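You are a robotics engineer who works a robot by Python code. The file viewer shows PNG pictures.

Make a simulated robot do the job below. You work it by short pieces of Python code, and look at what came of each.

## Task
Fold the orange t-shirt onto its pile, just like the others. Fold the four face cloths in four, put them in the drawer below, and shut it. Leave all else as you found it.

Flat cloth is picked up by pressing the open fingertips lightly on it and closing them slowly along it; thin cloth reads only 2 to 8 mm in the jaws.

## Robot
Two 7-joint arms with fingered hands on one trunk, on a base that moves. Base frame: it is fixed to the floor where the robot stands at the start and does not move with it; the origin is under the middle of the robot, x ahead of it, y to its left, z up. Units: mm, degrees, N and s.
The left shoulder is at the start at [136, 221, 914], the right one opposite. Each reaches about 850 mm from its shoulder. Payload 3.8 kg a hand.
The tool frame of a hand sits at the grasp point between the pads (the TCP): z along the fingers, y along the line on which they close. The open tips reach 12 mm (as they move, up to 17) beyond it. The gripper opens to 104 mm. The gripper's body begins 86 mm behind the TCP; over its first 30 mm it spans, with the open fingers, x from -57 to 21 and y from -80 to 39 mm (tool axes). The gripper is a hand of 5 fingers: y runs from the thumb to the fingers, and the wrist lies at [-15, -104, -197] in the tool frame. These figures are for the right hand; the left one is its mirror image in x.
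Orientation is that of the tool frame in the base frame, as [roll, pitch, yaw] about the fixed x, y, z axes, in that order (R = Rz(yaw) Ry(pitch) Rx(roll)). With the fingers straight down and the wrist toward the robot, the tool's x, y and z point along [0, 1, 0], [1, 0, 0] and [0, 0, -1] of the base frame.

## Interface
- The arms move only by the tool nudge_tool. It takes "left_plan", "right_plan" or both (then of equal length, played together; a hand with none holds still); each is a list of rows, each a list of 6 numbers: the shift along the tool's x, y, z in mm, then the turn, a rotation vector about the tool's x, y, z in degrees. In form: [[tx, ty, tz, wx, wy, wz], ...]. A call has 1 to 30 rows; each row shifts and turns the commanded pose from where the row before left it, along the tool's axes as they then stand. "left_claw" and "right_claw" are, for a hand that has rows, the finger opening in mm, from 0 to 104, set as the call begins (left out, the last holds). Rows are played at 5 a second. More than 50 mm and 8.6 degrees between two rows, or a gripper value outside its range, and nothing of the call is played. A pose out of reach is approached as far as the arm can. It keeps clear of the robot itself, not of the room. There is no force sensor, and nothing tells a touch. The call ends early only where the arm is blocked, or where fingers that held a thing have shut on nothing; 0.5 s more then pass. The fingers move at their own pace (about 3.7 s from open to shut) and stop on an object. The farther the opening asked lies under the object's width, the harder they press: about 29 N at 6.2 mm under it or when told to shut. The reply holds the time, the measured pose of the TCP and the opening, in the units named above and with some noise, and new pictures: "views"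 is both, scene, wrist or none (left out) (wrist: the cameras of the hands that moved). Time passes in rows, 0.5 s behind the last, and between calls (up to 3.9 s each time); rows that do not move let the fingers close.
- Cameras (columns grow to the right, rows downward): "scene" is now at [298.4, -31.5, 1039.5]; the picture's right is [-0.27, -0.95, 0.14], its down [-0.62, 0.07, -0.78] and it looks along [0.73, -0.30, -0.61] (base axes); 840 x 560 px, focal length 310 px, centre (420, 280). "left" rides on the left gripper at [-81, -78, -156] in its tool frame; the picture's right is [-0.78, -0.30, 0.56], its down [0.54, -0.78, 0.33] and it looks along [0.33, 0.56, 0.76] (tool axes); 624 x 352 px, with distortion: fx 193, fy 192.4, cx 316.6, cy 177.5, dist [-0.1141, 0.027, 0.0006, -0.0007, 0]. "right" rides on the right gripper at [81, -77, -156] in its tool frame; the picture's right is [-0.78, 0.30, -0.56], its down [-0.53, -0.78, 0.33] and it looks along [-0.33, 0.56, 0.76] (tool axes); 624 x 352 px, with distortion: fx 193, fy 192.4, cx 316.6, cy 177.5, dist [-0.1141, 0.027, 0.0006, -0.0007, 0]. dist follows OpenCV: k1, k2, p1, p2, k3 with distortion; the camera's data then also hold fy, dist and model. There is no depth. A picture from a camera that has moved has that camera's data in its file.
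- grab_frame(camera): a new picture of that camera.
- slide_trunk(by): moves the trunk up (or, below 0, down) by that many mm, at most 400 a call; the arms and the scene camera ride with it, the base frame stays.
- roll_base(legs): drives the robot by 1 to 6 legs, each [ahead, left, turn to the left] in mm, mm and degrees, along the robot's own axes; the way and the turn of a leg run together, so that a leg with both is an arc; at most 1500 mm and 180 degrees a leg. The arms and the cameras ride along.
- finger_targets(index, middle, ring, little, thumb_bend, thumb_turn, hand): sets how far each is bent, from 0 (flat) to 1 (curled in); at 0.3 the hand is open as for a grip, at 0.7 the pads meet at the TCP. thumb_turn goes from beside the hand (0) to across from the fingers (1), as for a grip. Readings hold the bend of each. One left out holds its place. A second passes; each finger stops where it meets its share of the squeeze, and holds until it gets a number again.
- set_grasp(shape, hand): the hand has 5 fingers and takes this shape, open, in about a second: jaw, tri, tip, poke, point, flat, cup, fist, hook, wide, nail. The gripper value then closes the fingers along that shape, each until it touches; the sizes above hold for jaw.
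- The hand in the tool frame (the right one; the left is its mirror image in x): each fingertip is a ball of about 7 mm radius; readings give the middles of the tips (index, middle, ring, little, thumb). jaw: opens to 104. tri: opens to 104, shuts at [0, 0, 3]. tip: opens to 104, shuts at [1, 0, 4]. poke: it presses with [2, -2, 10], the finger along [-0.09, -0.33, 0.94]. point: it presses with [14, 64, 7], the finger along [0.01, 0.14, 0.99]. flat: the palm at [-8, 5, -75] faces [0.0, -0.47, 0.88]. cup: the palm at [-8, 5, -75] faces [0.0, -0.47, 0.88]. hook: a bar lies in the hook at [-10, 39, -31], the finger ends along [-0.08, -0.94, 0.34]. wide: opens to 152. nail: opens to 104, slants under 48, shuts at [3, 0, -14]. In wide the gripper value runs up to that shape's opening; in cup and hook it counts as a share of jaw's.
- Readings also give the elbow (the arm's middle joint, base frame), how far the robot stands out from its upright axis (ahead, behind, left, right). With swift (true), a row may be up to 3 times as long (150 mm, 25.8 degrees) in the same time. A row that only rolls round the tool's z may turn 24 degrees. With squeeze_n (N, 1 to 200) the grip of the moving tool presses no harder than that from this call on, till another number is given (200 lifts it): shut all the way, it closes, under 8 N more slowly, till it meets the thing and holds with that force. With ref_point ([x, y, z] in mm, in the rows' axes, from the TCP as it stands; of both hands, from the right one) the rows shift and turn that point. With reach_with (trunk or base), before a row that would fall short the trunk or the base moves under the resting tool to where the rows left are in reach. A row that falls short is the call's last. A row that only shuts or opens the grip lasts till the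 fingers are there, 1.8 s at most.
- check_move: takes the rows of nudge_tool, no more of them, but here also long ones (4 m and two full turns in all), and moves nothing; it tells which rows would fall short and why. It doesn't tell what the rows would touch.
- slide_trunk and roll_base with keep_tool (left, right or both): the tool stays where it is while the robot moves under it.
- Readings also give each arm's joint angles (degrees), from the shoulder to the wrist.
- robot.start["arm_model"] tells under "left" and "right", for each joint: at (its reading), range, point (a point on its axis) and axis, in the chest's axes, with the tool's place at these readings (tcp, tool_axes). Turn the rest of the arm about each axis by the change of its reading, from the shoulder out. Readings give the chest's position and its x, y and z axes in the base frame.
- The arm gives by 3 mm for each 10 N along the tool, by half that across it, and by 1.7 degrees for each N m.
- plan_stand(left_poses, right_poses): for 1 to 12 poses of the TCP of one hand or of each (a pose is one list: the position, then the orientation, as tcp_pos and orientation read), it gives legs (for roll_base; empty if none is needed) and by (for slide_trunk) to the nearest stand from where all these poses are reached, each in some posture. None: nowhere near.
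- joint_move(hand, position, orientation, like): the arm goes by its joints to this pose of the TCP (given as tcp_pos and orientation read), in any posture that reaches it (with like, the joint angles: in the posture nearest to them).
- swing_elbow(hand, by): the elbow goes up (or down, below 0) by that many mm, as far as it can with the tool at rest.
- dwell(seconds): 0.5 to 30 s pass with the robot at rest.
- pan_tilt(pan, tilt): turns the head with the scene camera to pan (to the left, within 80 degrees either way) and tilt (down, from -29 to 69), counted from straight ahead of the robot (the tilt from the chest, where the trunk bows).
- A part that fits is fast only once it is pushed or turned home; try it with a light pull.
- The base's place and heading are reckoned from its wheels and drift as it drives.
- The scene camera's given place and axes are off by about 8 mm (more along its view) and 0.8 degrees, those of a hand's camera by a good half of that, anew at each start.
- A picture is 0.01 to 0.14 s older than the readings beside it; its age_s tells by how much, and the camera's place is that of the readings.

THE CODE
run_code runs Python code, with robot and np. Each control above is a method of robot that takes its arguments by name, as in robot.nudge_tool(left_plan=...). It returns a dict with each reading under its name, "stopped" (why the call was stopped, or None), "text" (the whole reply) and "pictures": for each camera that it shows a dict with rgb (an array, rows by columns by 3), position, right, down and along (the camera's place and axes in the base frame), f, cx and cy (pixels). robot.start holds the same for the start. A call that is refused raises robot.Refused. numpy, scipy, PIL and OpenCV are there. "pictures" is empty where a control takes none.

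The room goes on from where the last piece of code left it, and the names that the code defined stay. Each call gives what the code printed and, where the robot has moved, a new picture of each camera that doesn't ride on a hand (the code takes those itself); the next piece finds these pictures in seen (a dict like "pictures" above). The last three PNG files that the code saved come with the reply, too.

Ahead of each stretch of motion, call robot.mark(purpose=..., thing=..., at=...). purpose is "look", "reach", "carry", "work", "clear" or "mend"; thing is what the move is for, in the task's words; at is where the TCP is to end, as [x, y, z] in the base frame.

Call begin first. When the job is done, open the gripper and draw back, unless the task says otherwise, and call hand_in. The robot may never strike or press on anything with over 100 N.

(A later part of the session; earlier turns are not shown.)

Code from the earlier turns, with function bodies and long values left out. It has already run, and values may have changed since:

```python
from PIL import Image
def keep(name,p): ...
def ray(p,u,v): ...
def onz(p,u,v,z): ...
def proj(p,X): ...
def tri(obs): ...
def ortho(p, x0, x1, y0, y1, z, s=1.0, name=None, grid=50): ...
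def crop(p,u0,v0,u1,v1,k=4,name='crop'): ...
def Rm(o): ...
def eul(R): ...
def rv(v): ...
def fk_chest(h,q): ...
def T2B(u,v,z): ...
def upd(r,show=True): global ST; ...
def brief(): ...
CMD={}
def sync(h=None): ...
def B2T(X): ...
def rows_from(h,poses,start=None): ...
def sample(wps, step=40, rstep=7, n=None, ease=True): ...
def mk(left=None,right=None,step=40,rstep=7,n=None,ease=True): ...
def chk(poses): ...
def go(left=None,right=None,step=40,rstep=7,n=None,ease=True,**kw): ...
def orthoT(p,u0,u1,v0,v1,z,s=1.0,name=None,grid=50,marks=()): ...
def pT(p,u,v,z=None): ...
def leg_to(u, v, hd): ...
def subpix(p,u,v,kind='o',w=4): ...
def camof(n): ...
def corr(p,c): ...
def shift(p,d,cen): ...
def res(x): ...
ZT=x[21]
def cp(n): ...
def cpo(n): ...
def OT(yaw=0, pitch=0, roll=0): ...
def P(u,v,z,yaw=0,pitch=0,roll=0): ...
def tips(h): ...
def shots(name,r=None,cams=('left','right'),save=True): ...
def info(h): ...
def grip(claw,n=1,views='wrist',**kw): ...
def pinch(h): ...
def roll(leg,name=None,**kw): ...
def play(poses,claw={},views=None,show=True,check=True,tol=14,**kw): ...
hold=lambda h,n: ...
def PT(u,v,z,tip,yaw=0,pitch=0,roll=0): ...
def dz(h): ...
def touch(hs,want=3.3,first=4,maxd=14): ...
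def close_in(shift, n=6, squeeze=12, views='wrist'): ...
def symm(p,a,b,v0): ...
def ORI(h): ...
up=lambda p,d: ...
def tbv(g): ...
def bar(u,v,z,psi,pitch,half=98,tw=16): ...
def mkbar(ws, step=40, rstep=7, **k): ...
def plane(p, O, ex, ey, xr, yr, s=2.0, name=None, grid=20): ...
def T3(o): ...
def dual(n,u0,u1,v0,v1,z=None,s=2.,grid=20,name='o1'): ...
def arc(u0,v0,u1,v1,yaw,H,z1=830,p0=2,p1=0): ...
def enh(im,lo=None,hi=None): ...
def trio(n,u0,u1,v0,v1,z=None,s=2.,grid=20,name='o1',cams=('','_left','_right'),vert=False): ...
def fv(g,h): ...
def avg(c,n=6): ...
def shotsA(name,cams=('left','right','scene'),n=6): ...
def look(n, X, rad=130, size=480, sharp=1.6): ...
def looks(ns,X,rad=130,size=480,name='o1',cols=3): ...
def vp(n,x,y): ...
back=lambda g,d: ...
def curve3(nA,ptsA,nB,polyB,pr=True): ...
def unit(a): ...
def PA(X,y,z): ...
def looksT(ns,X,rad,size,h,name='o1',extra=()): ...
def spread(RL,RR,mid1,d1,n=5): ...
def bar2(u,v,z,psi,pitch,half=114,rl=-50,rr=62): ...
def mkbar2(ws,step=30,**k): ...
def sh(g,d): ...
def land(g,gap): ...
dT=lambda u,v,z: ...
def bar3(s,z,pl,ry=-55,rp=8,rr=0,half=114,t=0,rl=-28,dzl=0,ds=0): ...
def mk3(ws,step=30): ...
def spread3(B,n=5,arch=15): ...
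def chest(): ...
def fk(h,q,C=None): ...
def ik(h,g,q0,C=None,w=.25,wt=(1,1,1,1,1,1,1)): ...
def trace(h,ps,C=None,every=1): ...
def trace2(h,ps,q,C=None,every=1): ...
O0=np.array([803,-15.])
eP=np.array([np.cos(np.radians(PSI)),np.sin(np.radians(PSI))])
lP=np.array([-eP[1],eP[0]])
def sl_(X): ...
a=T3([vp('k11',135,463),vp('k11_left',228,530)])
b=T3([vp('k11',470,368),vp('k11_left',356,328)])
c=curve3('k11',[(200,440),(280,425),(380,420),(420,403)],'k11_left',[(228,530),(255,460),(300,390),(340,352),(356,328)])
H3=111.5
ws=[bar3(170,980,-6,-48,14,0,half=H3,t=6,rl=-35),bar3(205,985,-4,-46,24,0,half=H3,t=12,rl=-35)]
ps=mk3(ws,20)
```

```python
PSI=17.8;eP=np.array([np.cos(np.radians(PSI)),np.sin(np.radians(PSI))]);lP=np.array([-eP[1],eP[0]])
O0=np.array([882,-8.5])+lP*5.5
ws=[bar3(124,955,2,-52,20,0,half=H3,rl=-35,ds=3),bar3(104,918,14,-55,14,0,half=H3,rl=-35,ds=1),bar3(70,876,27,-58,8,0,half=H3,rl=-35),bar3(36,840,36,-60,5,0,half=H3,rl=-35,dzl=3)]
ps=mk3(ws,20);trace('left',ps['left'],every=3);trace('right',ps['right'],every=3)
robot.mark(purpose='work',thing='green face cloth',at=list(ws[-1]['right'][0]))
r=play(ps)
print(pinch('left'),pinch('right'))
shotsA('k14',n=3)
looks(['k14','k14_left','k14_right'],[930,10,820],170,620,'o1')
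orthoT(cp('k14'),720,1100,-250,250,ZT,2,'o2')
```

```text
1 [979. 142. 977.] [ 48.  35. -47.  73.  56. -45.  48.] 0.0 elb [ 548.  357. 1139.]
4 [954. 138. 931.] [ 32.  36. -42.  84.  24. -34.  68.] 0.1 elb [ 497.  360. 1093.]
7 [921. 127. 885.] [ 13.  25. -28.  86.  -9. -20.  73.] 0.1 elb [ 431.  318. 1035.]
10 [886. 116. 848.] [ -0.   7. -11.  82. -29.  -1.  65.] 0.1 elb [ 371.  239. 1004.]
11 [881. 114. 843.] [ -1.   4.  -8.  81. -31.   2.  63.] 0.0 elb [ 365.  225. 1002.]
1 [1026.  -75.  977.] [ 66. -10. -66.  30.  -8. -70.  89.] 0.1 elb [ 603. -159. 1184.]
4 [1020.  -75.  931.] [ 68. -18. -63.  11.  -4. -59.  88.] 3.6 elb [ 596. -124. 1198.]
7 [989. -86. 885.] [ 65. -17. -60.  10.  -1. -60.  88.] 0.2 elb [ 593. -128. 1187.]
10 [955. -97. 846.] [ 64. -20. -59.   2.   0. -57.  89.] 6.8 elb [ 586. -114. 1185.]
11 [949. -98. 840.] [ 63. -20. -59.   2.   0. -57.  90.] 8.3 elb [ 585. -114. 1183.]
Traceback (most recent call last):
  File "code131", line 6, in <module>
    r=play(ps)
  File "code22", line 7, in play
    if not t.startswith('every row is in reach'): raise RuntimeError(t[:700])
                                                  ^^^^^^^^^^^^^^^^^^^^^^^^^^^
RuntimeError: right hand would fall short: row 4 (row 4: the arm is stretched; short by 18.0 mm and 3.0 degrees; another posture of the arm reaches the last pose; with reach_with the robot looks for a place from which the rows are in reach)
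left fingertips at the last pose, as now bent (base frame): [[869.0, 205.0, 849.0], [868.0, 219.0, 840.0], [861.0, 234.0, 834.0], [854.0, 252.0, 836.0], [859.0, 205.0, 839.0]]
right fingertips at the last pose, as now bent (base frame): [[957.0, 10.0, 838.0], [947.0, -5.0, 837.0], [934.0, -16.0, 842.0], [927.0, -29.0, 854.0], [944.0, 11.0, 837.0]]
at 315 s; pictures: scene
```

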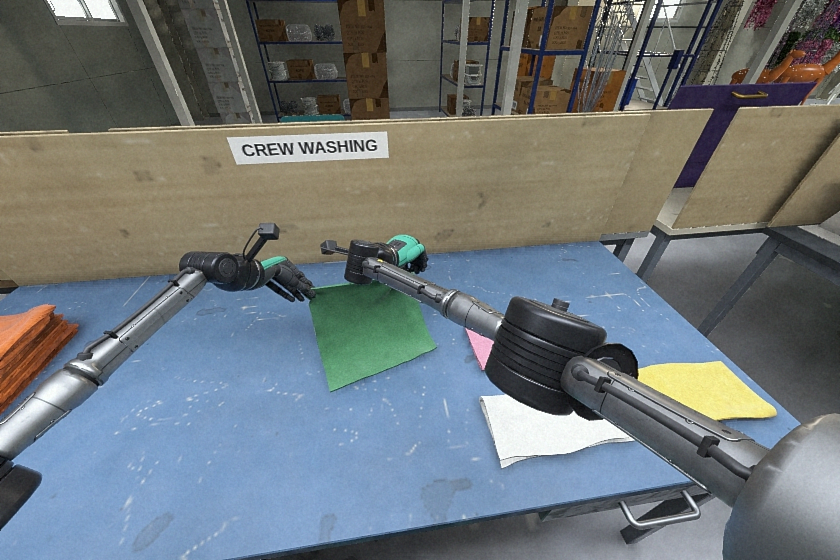

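```python
r=upd(robot.slide_trunk(by=-125,keep_tool='both'),False);sync();brief()
print(B2T(CMD['left'][0]),B2T(CMD['right'][0]))
ps=mk3(ws,20);trace('left',ps['left'],every=5);trace('right',ps['right'],every=5)
r=play(ps)
print(pinch('left'),pinch('right'))
shotsA('k14',n=3)
looks(['k14','k14_left','k14_right'],[930,10,820],170,620,'o1')
orthoT(cp('k14'),720,1100,-250,250,ZT,2,'o2')
```

```text
t 317.7 base [329.7, 22.0, 5.0] chest [333.0, 23.2, 1170.3] pitch 6.9 travel [-241.0, 216.0] out [720.0, 340.0, 480.0, 350.0] head [-8.0, 38.0]
  left [961.2, 246.9, 989.4] [-174.9, 34.6, 109.1] gap 0.0 q [62.9, 41.4, -42.3, 86.1, 61.5, -63.8, 53.1] elb [540.0, 443.1, 1053.9]
  right [1022.4, 35.6, 988.4] [156.1, -0.2, 60.2] gap 0.0 q [74.8, 1.3, -60.8, 62.9, -4.5, -93.6, 77.3] elb [667.0, -149.1, 1068.9]
[982.24294749 141.6468923  989.4       ] [1020.26472263  -75.02676696  988.4       ]
1 [979. 142. 981.] [ 61.  43. -42.  89.  58. -62.  57.] 0.0 elb [ 577.  387. 1048.]
6 [934. 131. 901.] [ 34.  48. -40. 109.  12. -43.  83.] 0.0 elb [496. 408. 988.]
11 [881. 114. 843.] [  8.  37. -31. 112. -36. -30.  97.] 0.0 elb [408. 370. 923.]
1 [1024.  -74.  981.] [ 75.   1. -61.  61.  -4. -92.  77.] 0.0 elb [ 646. -216. 1069.]
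6 [1001.  -82.  901.] [ 69.   2. -57.  60.   1. -91.  79.] 0.0 elb [ 634. -222. 1040.]
11 [949. -98. 840.] [ 59.   8. -56.  71.   3. -96.  84.] 0.0 elb [ 610. -253.  999.]
left T [880.5 114.8 841.6] err [-0.1  0.9 -1.4] rot 0.4 gap 0.0 q [ 10.  39. -34. 112. -37. -32. 101.] elb [415. 379. 929.] t 320.5
right T [948.4 -98.8 839. ] err [-0.3 -0.4 -1. ] rot 0.5 gap 0.0 q [ 59.   7. -56.  71.   2. -96.  83.] elb [ 610. -253.  996.] t 320.5
[14.5 15.8] [12.4 16.3]
at 321 s; pictures: scene, o1.png, o2.png
```

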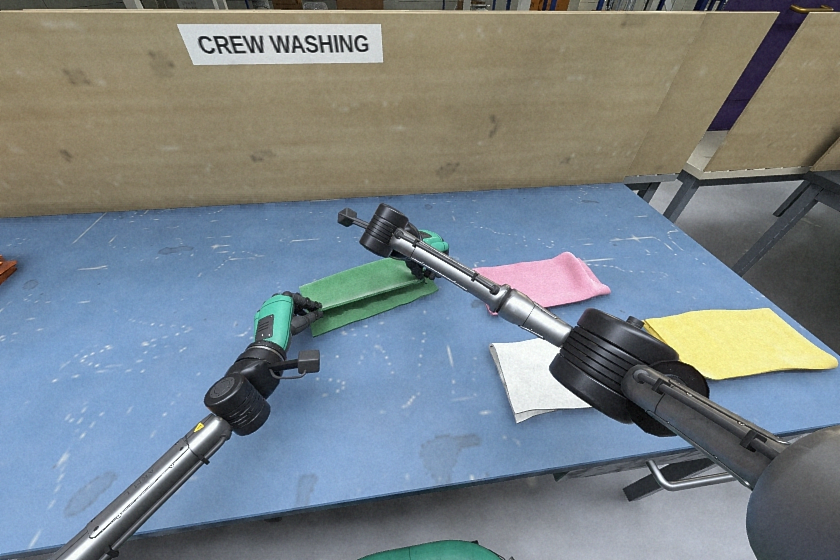

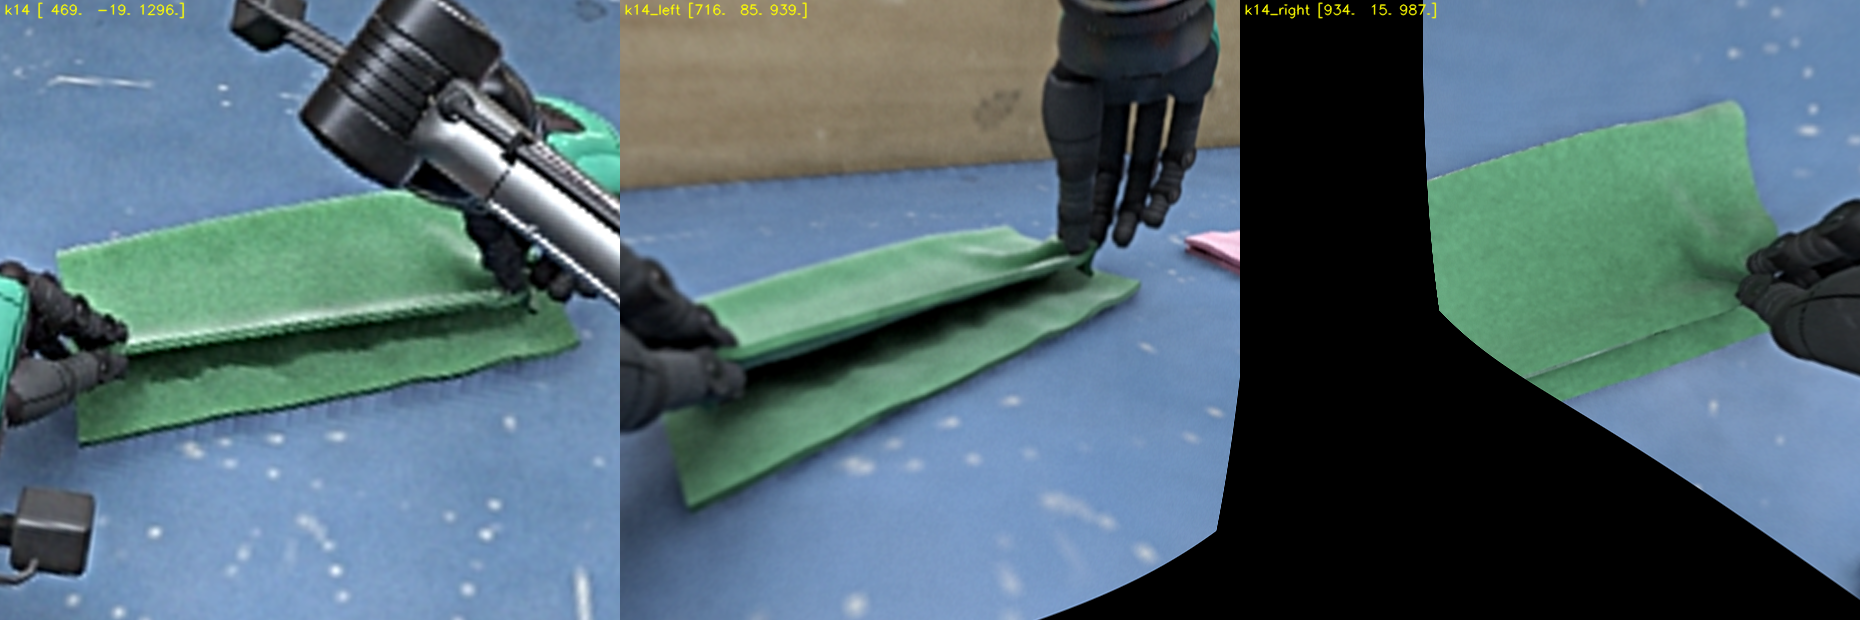

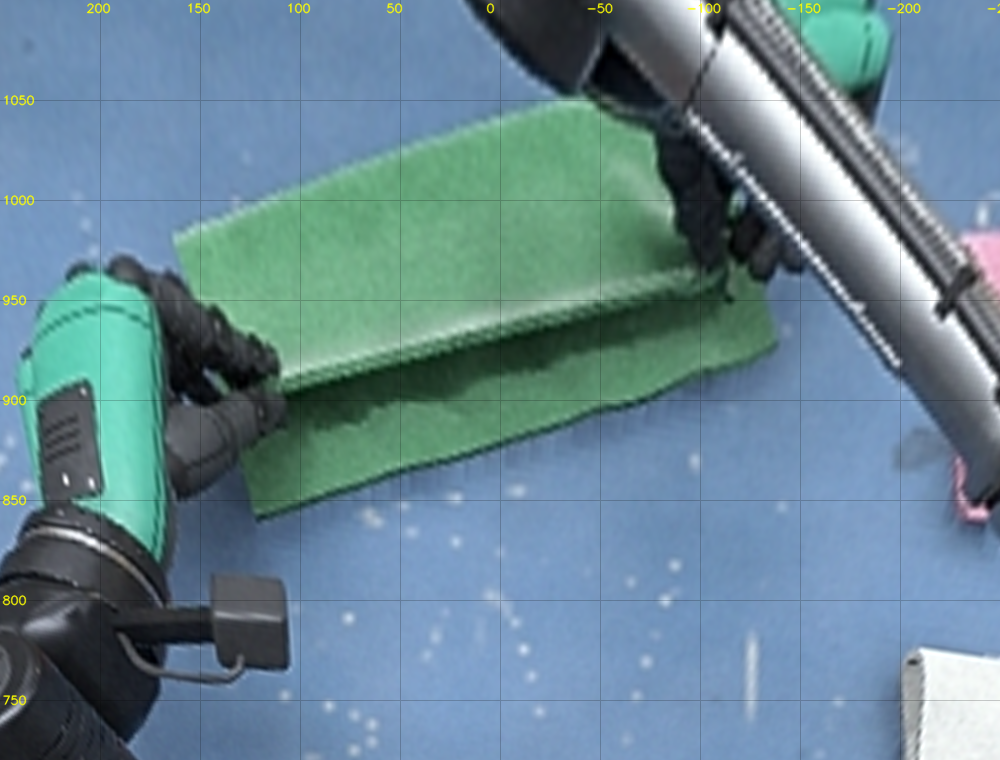

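```python
B=bar3(24,830,38,-60,5,0,half=109,rl=-35,dzl=4)
robot.mark(purpose='work',thing='green face cloth',at=list(B['right'][0]))
r=play(mk3([B],10),show=False)
robot.mark(purpose='clear',thing='green face cloth',at=list(B['right'][0]+[0,0,70]))
L0,R0=B['left'],B['right']
out=dT(lP[0],lP[1],0)
psL=[up(sh(L0,[0,3*min(1,(i+1)/3),0]),i*.7) for i in range(4)];psR=[up(R0,i*.8) for i in range(4)]
for k in (.08,.22,.42,.65,.87,1):
    psL.append((psL[3][0]+out*62*min(1,k*1.25)+dT(-12,0,0)*k+[0,0,55*k**2],L0[1]));psR.append((psR[3][0]+[0,0,70*k]-out*25*k**2,R0[1]))
r=play({'left':psL,'right':psR},claw={'left':24,'right':26})
shotsA('k15',n=3)
looks(['k15','k15_left','k15_right'],[930,10,820],170,620,'o1')
orthoT(cp('k15'),720,1100,-250,250,ZT,2,'o2')
```

```text
left T [840.2 167.7 891.9] err [-0.9  0.  -1. ] rot 0.1 gap 23.4 q [ -3.  54. -23. 126. -35. -33. 108.] elb [377. 438. 983.] t 324.1
right T [ 944.2 -125.2  900.9] err [ 0.3 -1.7 -1.5] rot 0.4 gap 27.7 q [  62.   12.  -52.   80.    6. -103.   79.] elb [ 617. -279. 1011.] t 324.1
at 324 s; pictures: scene, o1.png, o2.png
```

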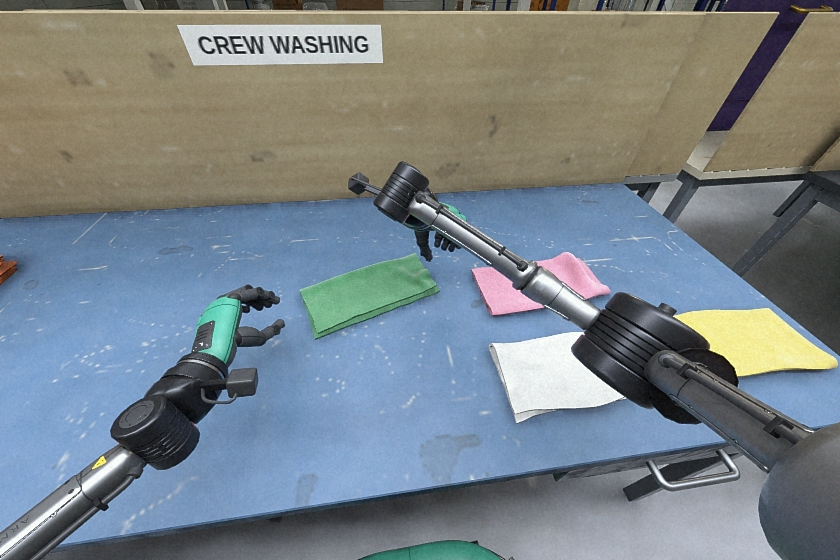

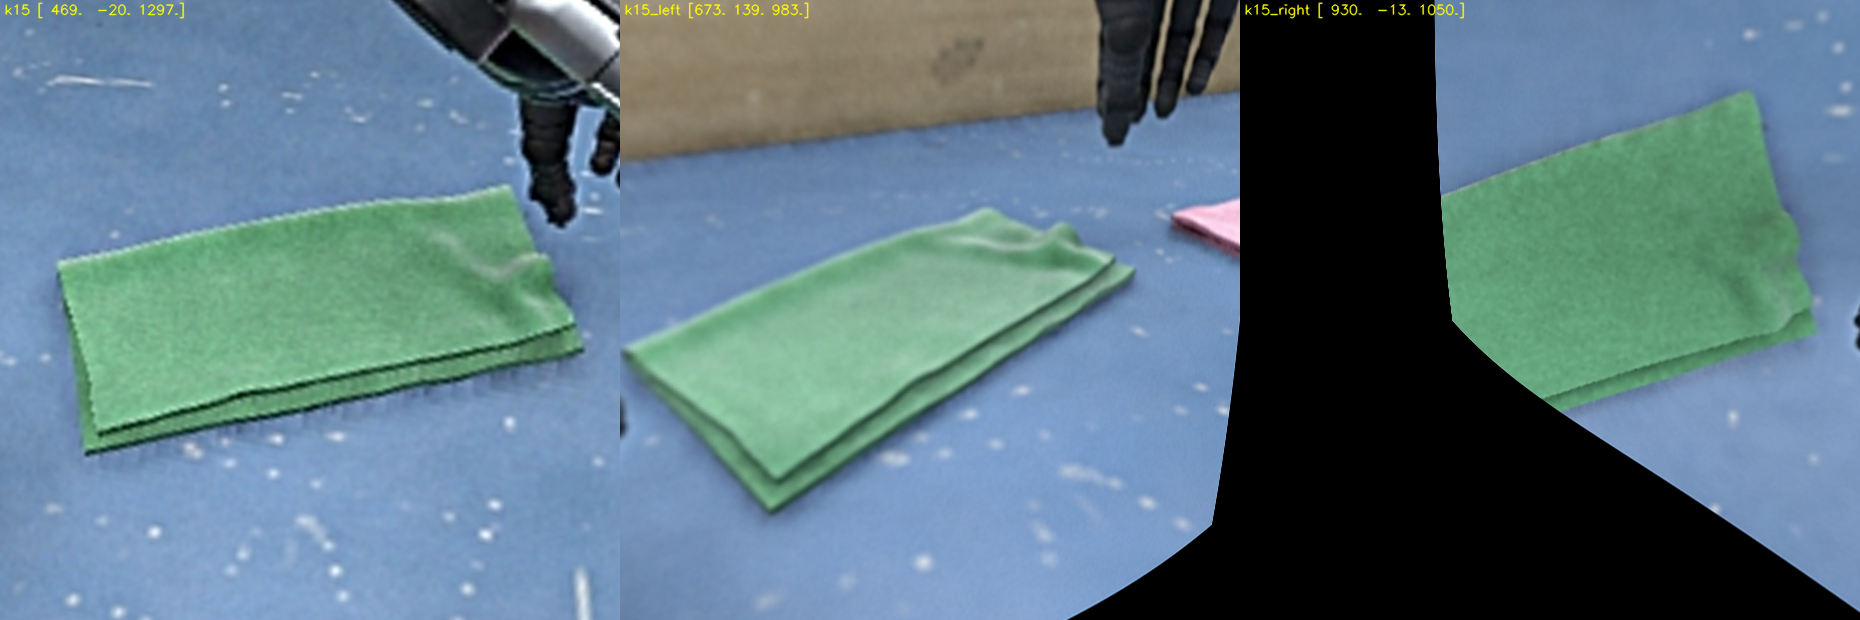

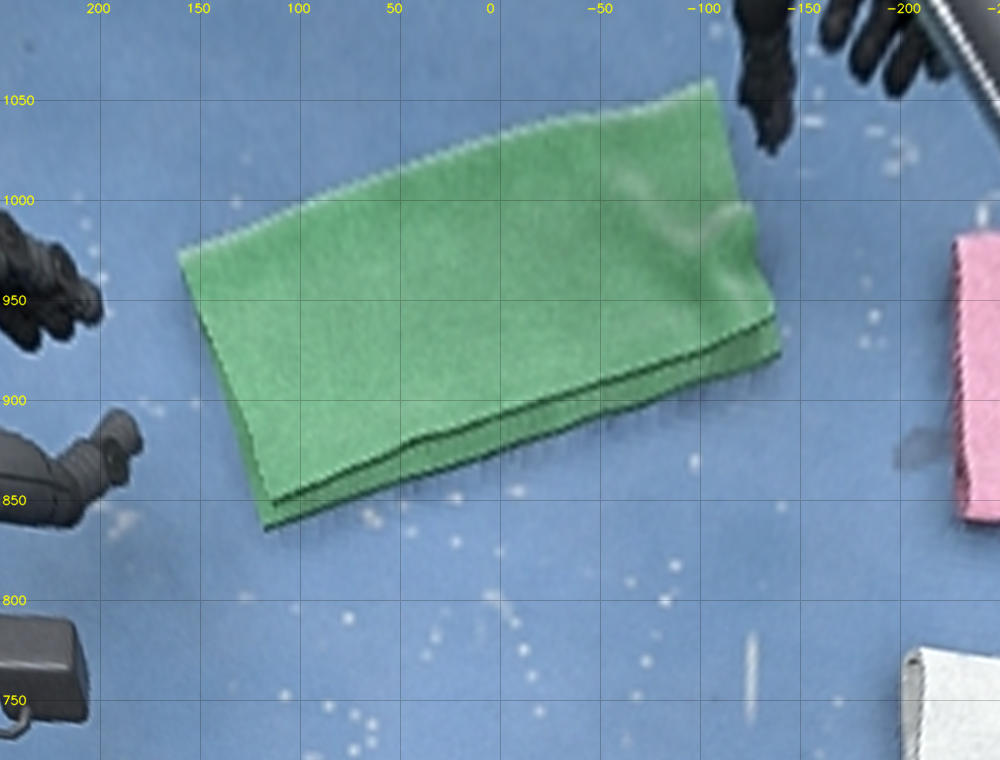

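```python
orthoT(cp('k7'),540,1080,-900,-120,ZT,1.8,'o1')
gG=P(942,7,832,-72,2,0);gW=P(704,-345,880,-90,2,0)
ps=mk(left=[P(890,120,905,-25,20,-18),gG],right=[P(830,-250,915,-65,3,0),gW],rstep=7.5)
print(len(ps['left']));trace('left',ps['left'],every=4);trace('right',ps['right'],every=4);chk(ps)
```

```text
14
1 [845. 165. 896.] [  1.  57. -25. 125. -30. -31. 105.] 0.0 elb [391. 447. 995.]
5 [878. 135. 905.] [ 54.  68. -65. 114.  36. -19.  57.] 0.7 elb [ 486.  468. 1082.]
9 [911.  86. 892.] [ 71.  51. -74.  93.  91. -35. -11.] 0.1 elb [ 568.  415. 1081.]
13 [939.  16. 840.] [ 75.  26. -76.  64.  97. -52. -42.] 0.0 elb [ 637.  306. 1069.]
14 [942.   7. 832.] [ 76.  22. -77.  59.  98. -54. -46.] 0.0 elb [ 643.  287. 1069.]
1 [ 935. -135.  905.] [  61.   14.  -52.   83.    6. -106.   80.] 0.0 elb [ 612. -287. 1008.]
5 [ 857. -223.  915.] [  70.   38.  -68.  103.   31. -115.  106.] 0.3 elb [ 593. -396. 1062.]
9 [ 781. -292.  909.] [  83.   55.  -85.  117.   50. -115.  130.] 0.1 elb [ 553. -460. 1121.]
13 [ 712. -341.  884.] [  82.   67.  -90.  126.   55. -115.  144.] 0.0 elb [ 503. -493. 1128.]
14 [ 704. -345.  880.] [  82.   68.  -91.  127.   55. -115.  146.] 0.0 elb [ 498. -496. 1128.]
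every row is in reach
left fingertips at the last pose, as now bent (base frame): [[938.0, 90.0, 827.0], [954.0, 97.0, 827.0], [969.0, 103.0, 832.0], [983.0, 108.0, 844.0], [928.0, 128.0, 827.0]]
right fingertips at the last pose, as now bent (base frame): [[744.0, -287.0, 876.0], [727.0, -289.0, 876.0], [711.0, -290.0, 880.0], [696.0, -294.0, 892.0], [734.0, -246.0, 876.0]]
at 324 s; pictures: scene, o1.png
```

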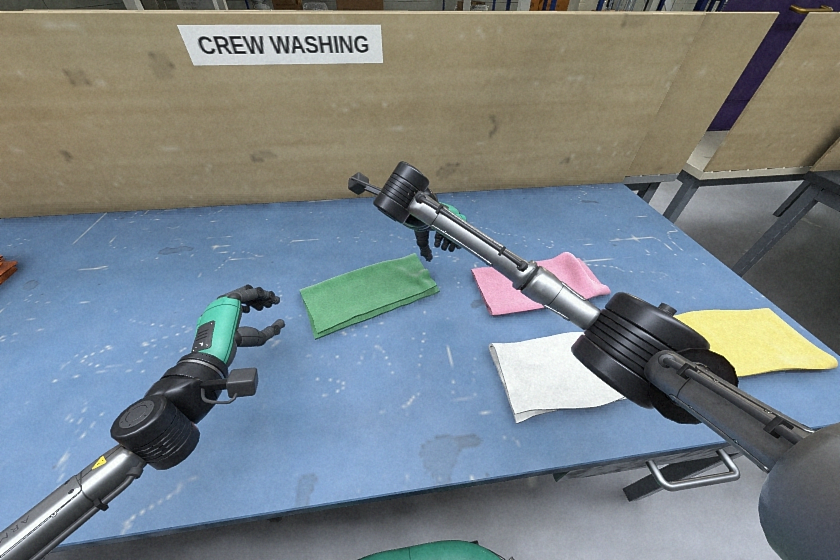

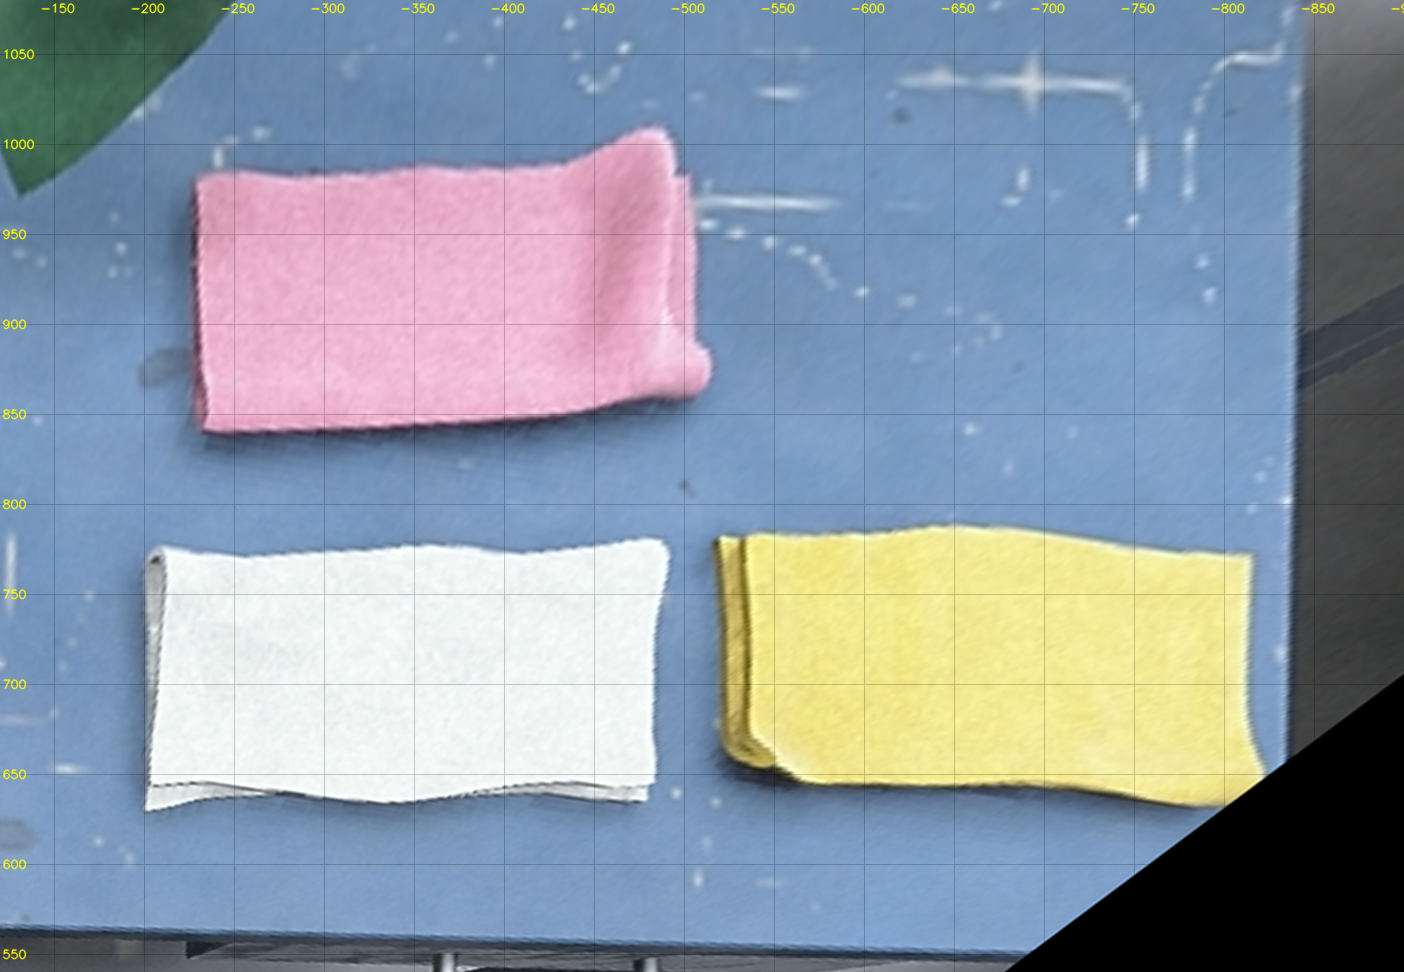

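```python
ps=mk(right=[P(840,-260,915,20,3,0),P(708,-341,860,90,2,0),P(708,-341,815,90,2,0),P(715,-341,975,85,8,0),P(770,-341,975,0,15,0),P(625,-341,826,0,30,0)],rstep=8.3,step=48)
trace('right',ps['right'],every=3)
ps=mk(left=[P(890,120,905,-25,20,-18),gG,P(942,7,815,-72,2,0),P(920,0,975,-65,8,0),P(775,-60,975,0,15,0),P(625,-60,826,0,30,0)],rstep=8.3,step=48)
trace('left',ps['left'],every=3)
```

```text
1 [ 940. -131.  904.] [  61.   15.  -52.   84.    7. -102.   77.] 0.0 elb [ 612. -290. 1008.]
4 [ 914. -172.  911.] [ 55.  29. -48. 100.  16. -95.  64.] 0.0 elb [ 578. -362. 1001.]
7 [ 884. -212.  914.] [ 49.  44. -42. 111.  30. -82.  49.] 0.0 elb [ 531. -426. 1012.]
10 [ 854. -246.  915.] [ 42.  58. -36. 115.  48. -68.  31.] 0.0 elb [ 484. -474. 1040.]
13 [ 821. -275.  914.] [ 36.  70. -32. 116.  70. -57.   6.] 0.0 elb [ 443. -505. 1076.]
16 [ 779. -302.  908.] [ 28.  82. -28. 115.  96. -50. -25.] 0.1 elb [ 409. -522. 1123.]
19 [ 738. -325.  895.] [ 23.  90. -29. 113. 118. -52. -57.] 0.1 elb [ 394. -527. 1157.]
22 [ 712. -339.  873.] [ 22.  87. -30. 107. 122. -63. -77.] 0.0 elb [ 398. -526. 1142.]
25 [ 708. -341.  816.] [ 23.  77. -33. 100. 115. -69. -86.] 0.0 elb [ 411. -517. 1095.]
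28 [ 712. -341.  938.] [ 27.  89. -26. 106. 130. -73. -80.] 0.0 elb [ 397. -527. 1155.]
31 [ 719. -341.  975.] [ 29.  98. -29. 109. 140. -64. -76.] 0.1 elb [ 379. -526. 1200.]
34 [ 732. -341.  975.] [ 31. 108. -36. 116. 145. -45. -69.] 0.0 elb [ 358. -518. 1239.]
37 [ 747. -341.  975.] [ 28. 115. -37. 123. 144. -26. -55.] 0.0 elb [ 350. -507. 1272.]
40 [ 761. -341.  975.] [ 15. 127. -30. 130. 148.  -4. -41.] 0.1 elb [ 369. -476. 1331.]
43 [ 769. -341.  975.] [  3. 143. -23. 136. 164.  16. -32.] 0.0 elb [ 409. -422. 1387.]
46 [ 750. -341.  954.] [ -1. 144. -27. 143. 160.  34. -27.] 0.0 elb [ 426. -419. 1385.]
49 [ 666. -341.  867.] [-11. 121. -48. 144. 128.  59. -31.] 10.0 elb [ 425. -497. 1283.]
51 [ 625. -341.  826.] [-17. 111. -53. 142. 119.  69. -37.] 0.0 elb [ 415. -517. 1231.]
1 [844. 166. 895.] [  1.  57. -24. 125. -31. -32. 106.] 0.0 elb [388. 445. 992.]
4 [864. 151. 903.] [ 26.  68. -42. 121.  -0. -24.  88.] 0.2 elb [ 444.  469. 1049.]
7 [883. 129. 905.] [ 62.  67. -72. 111.  52. -19.  43.] 0.7 elb [ 501.  464. 1091.]
10 [904.  96. 901.] [ 71.  56. -76.  98.  86. -29.   2.] 0.1 elb [ 552.  432. 1090.]
13 [927.  45. 881.] [ 74.  41. -76.  83.  94. -41. -20.] 0.0 elb [ 604.  373. 1079.]
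16 [941.   9. 845.] [ 76.  26. -77.  64.  98. -51. -40.] 0.0 elb [ 639.  304. 1072.]
19 [939.   6. 856.] [ 77.  26. -77.  65.  97. -52. -40.] 0.0 elb [ 640.  305. 1077.]
22 [922.   1. 973.] [ 86.  33. -75.  81.  95. -55. -23.] 0.0 elb [ 635.  341. 1121.]
25 [898. -11. 975.] [ 86.  39. -79.  97.  74. -50.  11.] 0.1 elb [ 623.  363. 1124.]
28 [863. -30. 975.] [ 84.  38. -79. 110.  48. -61.  47.] 0.0 elb [ 624.  359. 1116.]
31 [820. -49. 975.] [ 83.  31. -81. 119.  33. -81.  72.] 0.0 elb [ 638.  327. 1105.]
34 [772. -60. 975.] [  82.   21.  -83.  123.   25. -104.   90.] 0.0 elb [ 653.  279. 1094.]
37 [709. -63. 927.] [  78.   17.  -97.  130.   10. -112.  101.] 0.0 elb [ 648.  262. 1066.]
40 [637. -61. 840.] [  51.   17. -106.  127.  -28. -115.   95.] 0.2 elb [572. 260. 951.]
41 [625. -60. 826.] [  48.   16. -108.  125.  -33. -115.   96.] 0.0 elb [561. 260. 942.]
at 324 s; pictures: none, as the robot has not moved
```

```python
gG=P(942,7,832,-72,2,0);gP=P(913,-366,845,-88,2,0)
ps=mk(left=[P(890,120,905,-25,20,-18),gG],right=[P(930,-260,905,-65,3,0),gP],rstep=7.5)
robot.mark(purpose='reach',thing='green face cloth',at=list(T2B(942,7,815)))
r=play(ps,claw={'left':44,'right':44})
shotsA('k16',n=3)
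def land(h):
    return [q for q in tips(h)]
a=orthoT(cp('k16_left'),800,1090,-170,190,ZT+2,2.2,None,marks=land('left'))
b=orthoT(cp('k16_right'),800,1090,-550,-190,ZT+2,2.2,None,marks=land('right'))
Image.fromarray(np.hstack([a,b])).save('o1.png')
a=orthoT(cp('k16'),800,1090,-550,190,ZT+2,2.2,'o2',marks=land('left')+land('right'))
print(tips('left').round(),tips('right').round())
```

```text
left T [942.1   7.8 830.3] err [-0.   0.8 -1.7] rot 0.2 gap 41.4 q [ 80.  23. -85.  59. 106. -51. -47.] elb [ 648.  290. 1085.] t 327.4
right T [ 912.  -367.   843.1] err [-0.9 -1.1 -1.9] rot 0.1 gap 44.5 q [  54.   26.  -36.   71.    4. -110.   98.] elb [ 581. -351.  996.] t 327.4
[[945. -22. 828.]
 [962. -16. 827.]
 [977. -11. 832.]
 [992.  -8. 844.]
 [932.  36. 826.]] [[ 918. -397.  840.]
 [ 902. -396.  840.]
 [ 885. -397.  843.]
 [ 870. -400.  857.]
 [ 911. -337.  839.]]
at 327 s; pictures: scene, o1.png, o2.png
```

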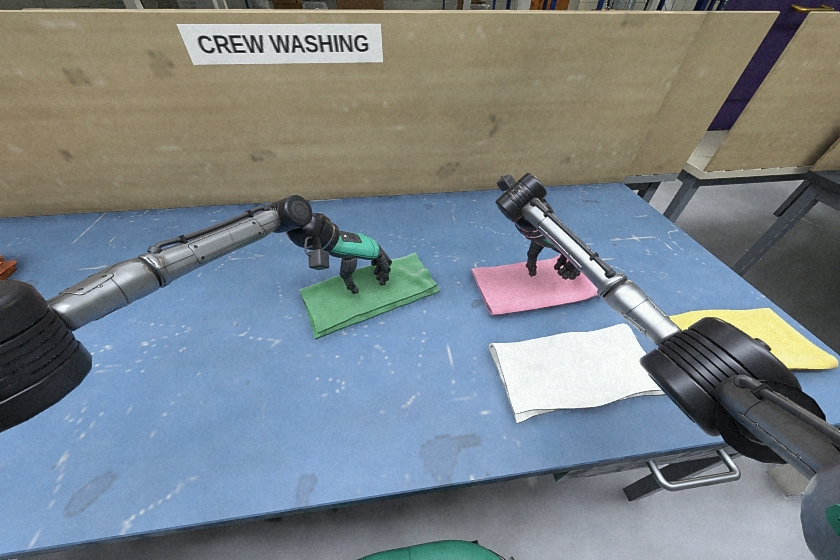

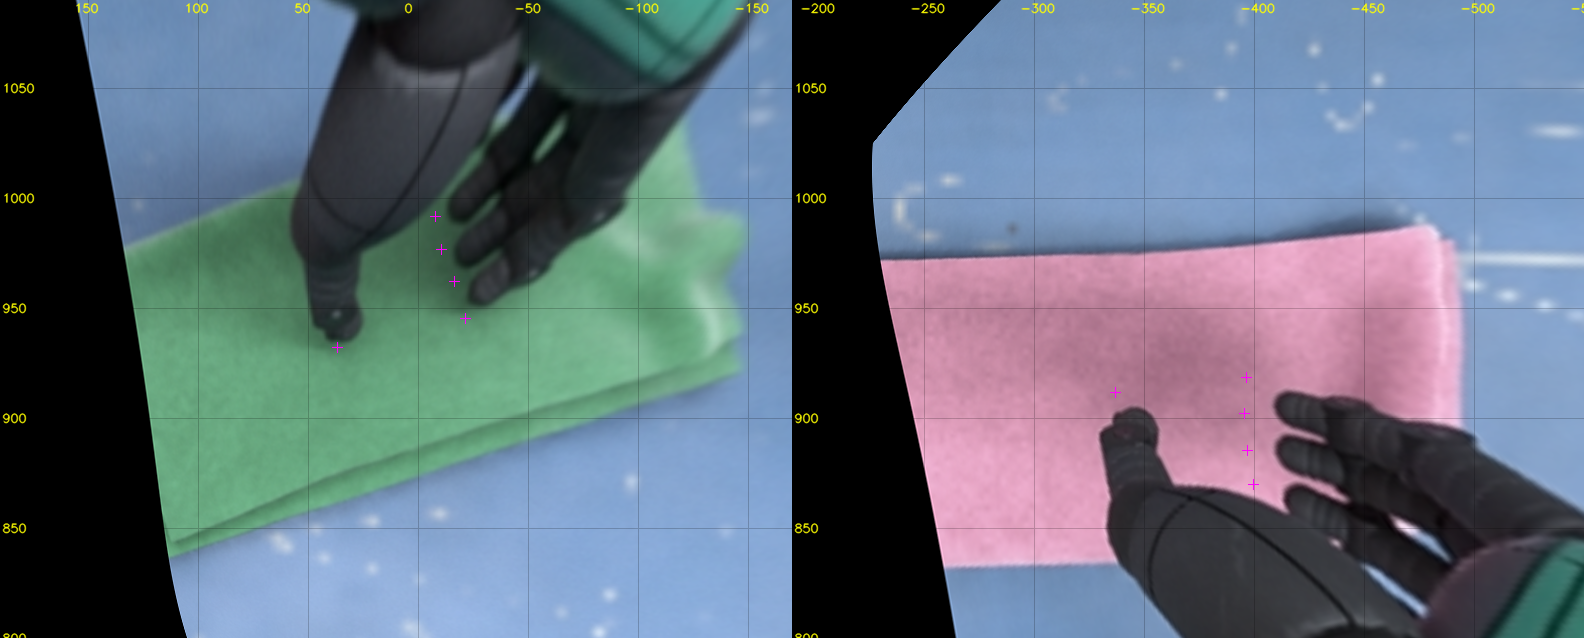

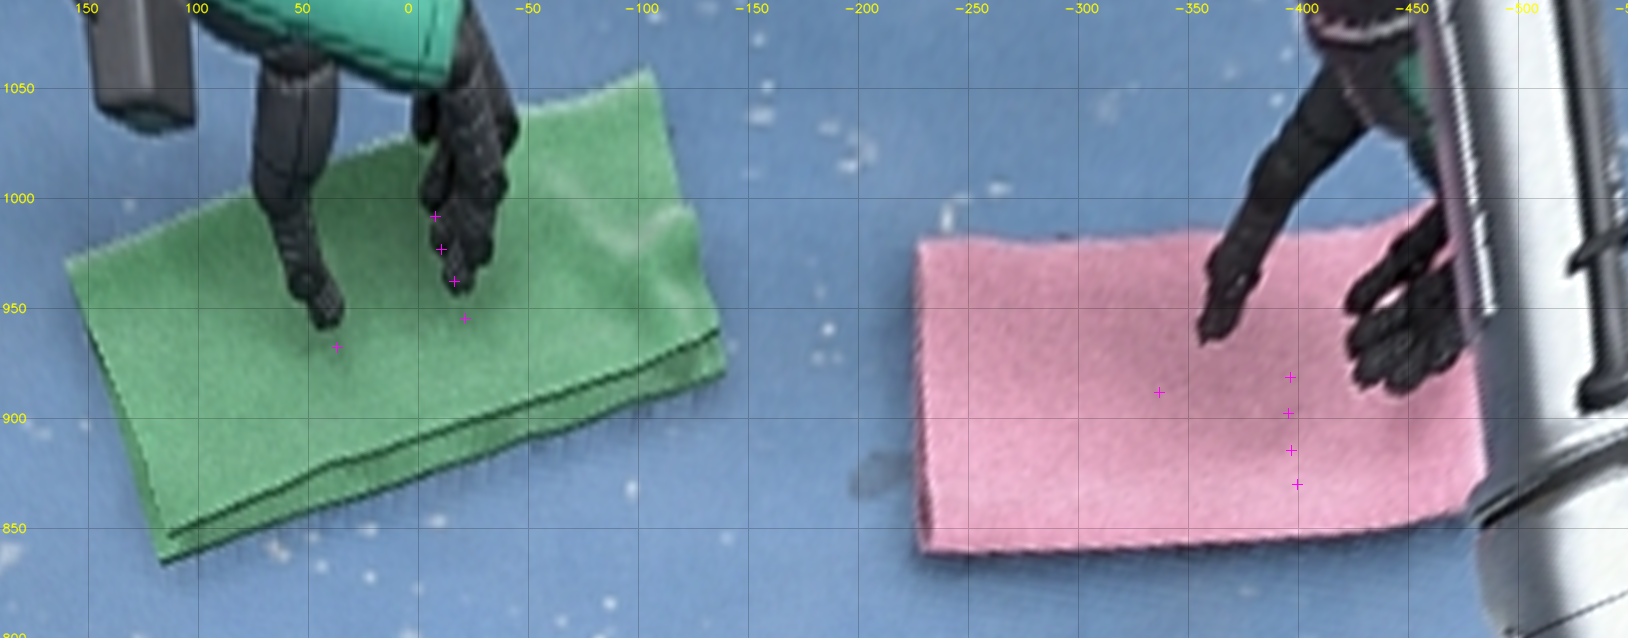

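```python
robot.mark(purpose='reach',thing='green face cloth',at=list(T2B(943,2,815)))
r=go(left=[P(943,2,823,-72,2,0),P(943,2,816,-72,2,0)],n=3,show=False)
info('left')
touch(['left'],want=3.6)
r=grip({'left':0},squeeze_n=14)
info('left');print(pinch('left'))
shotsA('k17',n=2)
looks(['k17','k17_left','k17_right'],[943,5,820],150,620,'o1')
```

```text
left cmd [943.   2. 816.] err [0.3 0.8 3.5] rot [-0.   0.  -0.1] gap 42.6 tipz [  3.6   4.2  -0.4 -12.8   2.8] tipy [ 28.9  29.1  28.2  30.8 -31.8] abs z [816.9 816.3 820.9 833.4 815.6]
left cmd [943.   2. 816.] err [0.3 0.8 3.5] rot [-0.   0.  -0.1] gap 42.6 tipz [  3.6   4.2  -0.4 -12.8   2.8] tipy [ 28.9  29.1  28.2  30.8 -31.8] abs z [816.9 816.3 820.9 833.4 815.6]
left cmd [943.   2. 816.] err [ 1.  -0.5  3.9] rot [-0.3  0.1 -0.1] gap 0.0 tipz [  5.    3.8   0.4 -12.1   3.3] tipy [  4.8   5.7   0.4   2.1 -15.7] abs z [815.1 816.4 819.6 832.1 816. ]
[21.3 25.1]
at 331 s; pictures: scene, o1.png
```

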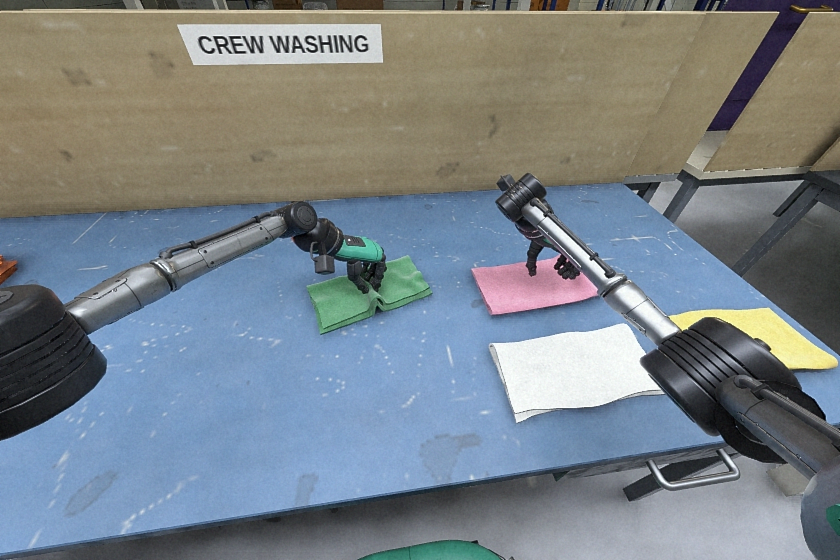

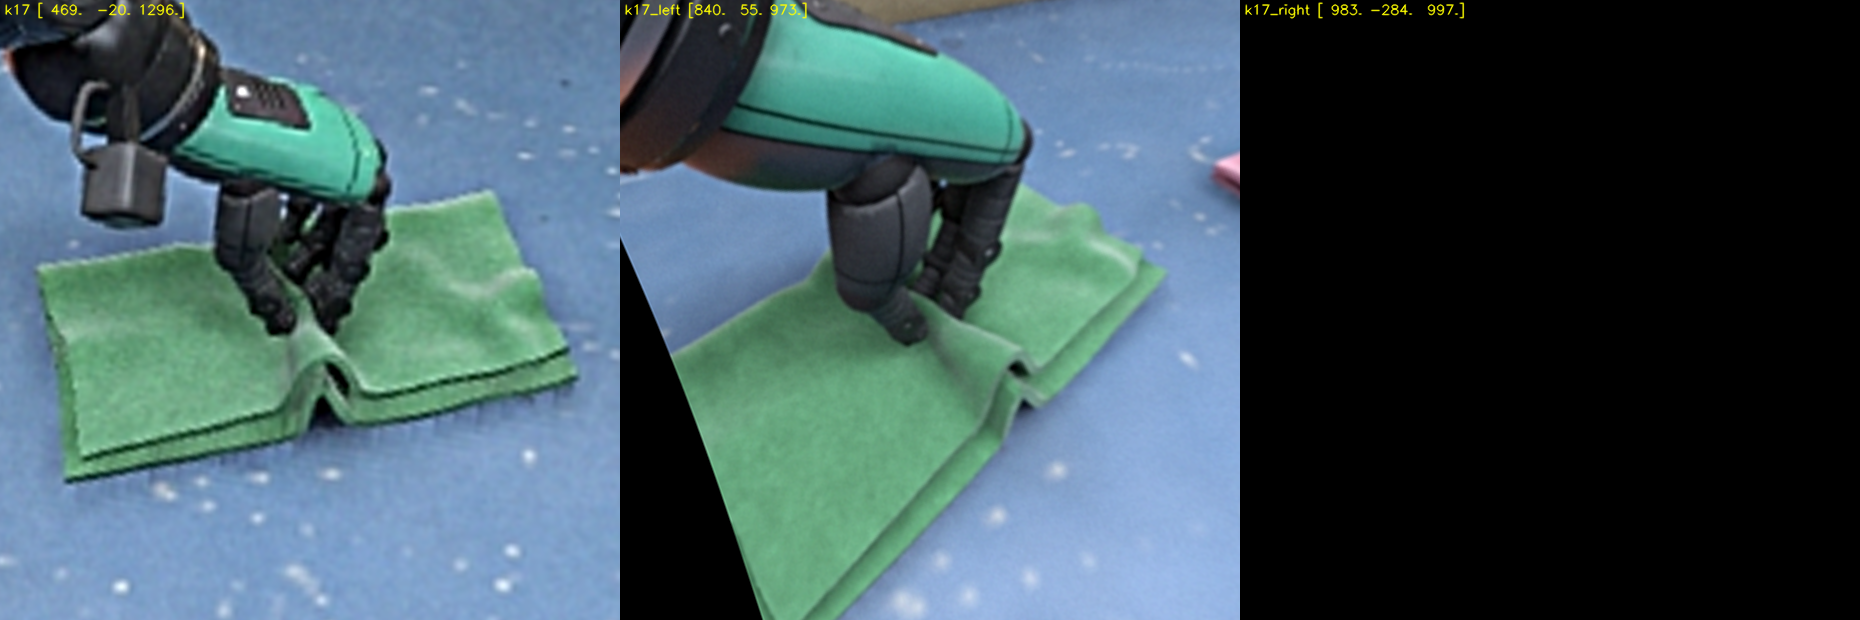

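```python
robot.mark(purpose='work',thing='green face cloth',at=list(T2B(935,-50,955)))
r=go(left=[P(943,2,850,-72,2,0),P(943,0,935,-66,2,0),P(940,-25,958,-35,3,0),P(935,-50,955,-5,4,0)],step=30,rstep=6.5)
print(pinch('left'))
```

```text
left T [935.1 -49.1 953.6] err [-0.   0.9 -1.4] rot 0.1 gap 0.0 q [ 102.   18. -100.   85.   56.  -66.   73.] elb [ 664.  265. 1183.] t 334.8
[19.7 22.1]
at 335 s; pictures: scene
```

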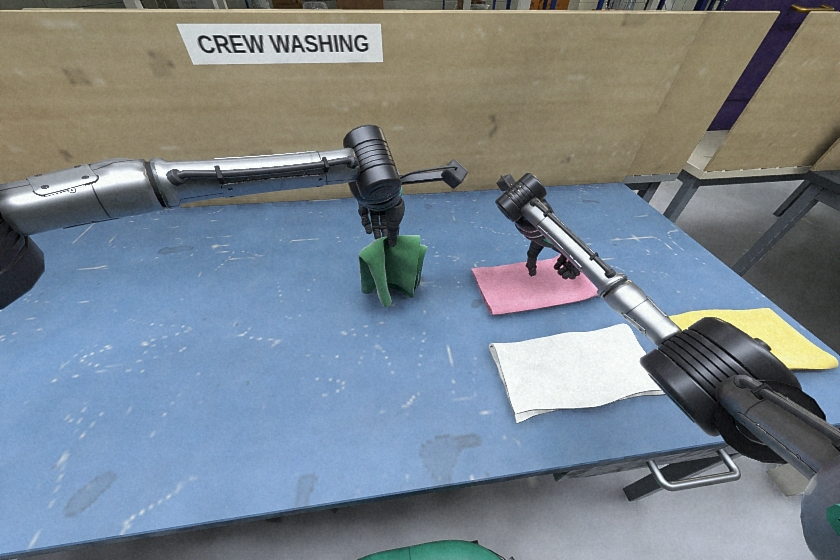

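```python
shotsA('k18',n=3)
looks(['k18','k18_left'],[935,-50,885],130,620,'o1',cols=2)
```

```text
at 336 s; pictures: o1.png
```

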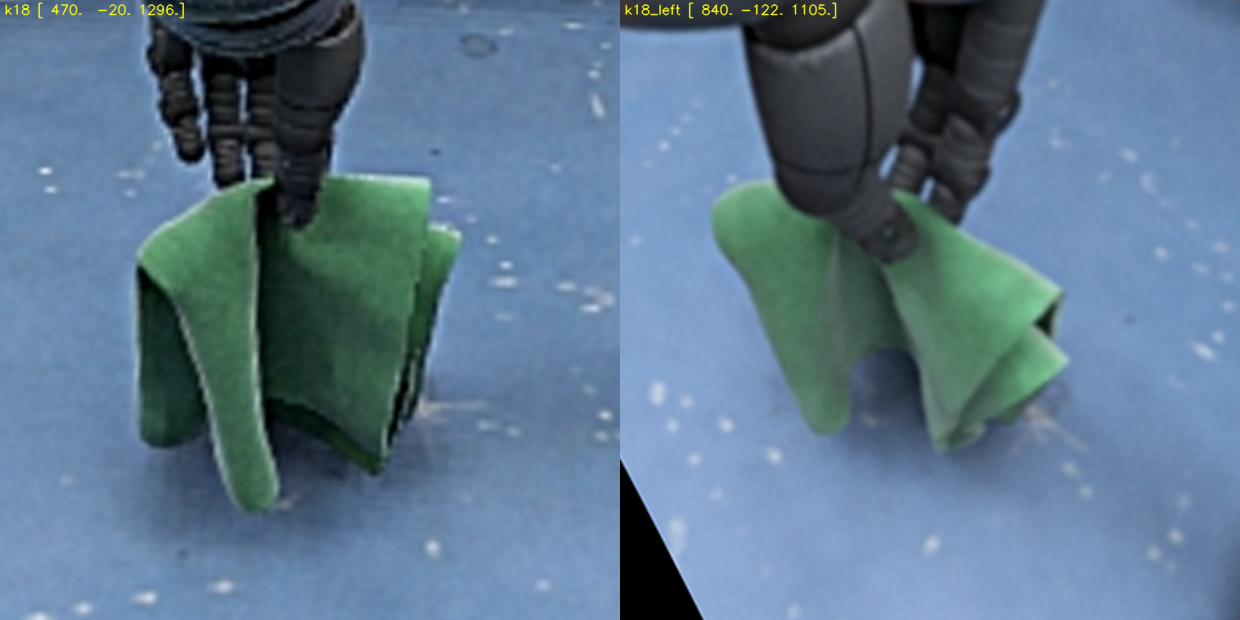

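```python
robot.mark(purpose='work',thing='green face cloth',at=list(T2B(790,-85,860)))
r=go(left=[P(915,-60,930,-3,12,0),P(860,-78,903,0,26,0),P(790,-85,860,0,36,0)],step=22,rstep=6)
print(pinch('left'))
shotsA('k19',n=3)
looks(['k19','k19_left'],[840,-80,830],130,620,'o1',cols=2)
```

```text
left T [790.  -84.5 859.2] err [-0.1  0.5 -0.8] rot 0.1 gap 0.0 q [  86.    9. -118.  110.    2. -100.  118.] elb [ 663.  221. 1095.] t 338.4
[17.6 20.5]
at 338 s; pictures: scene, o1.png
```

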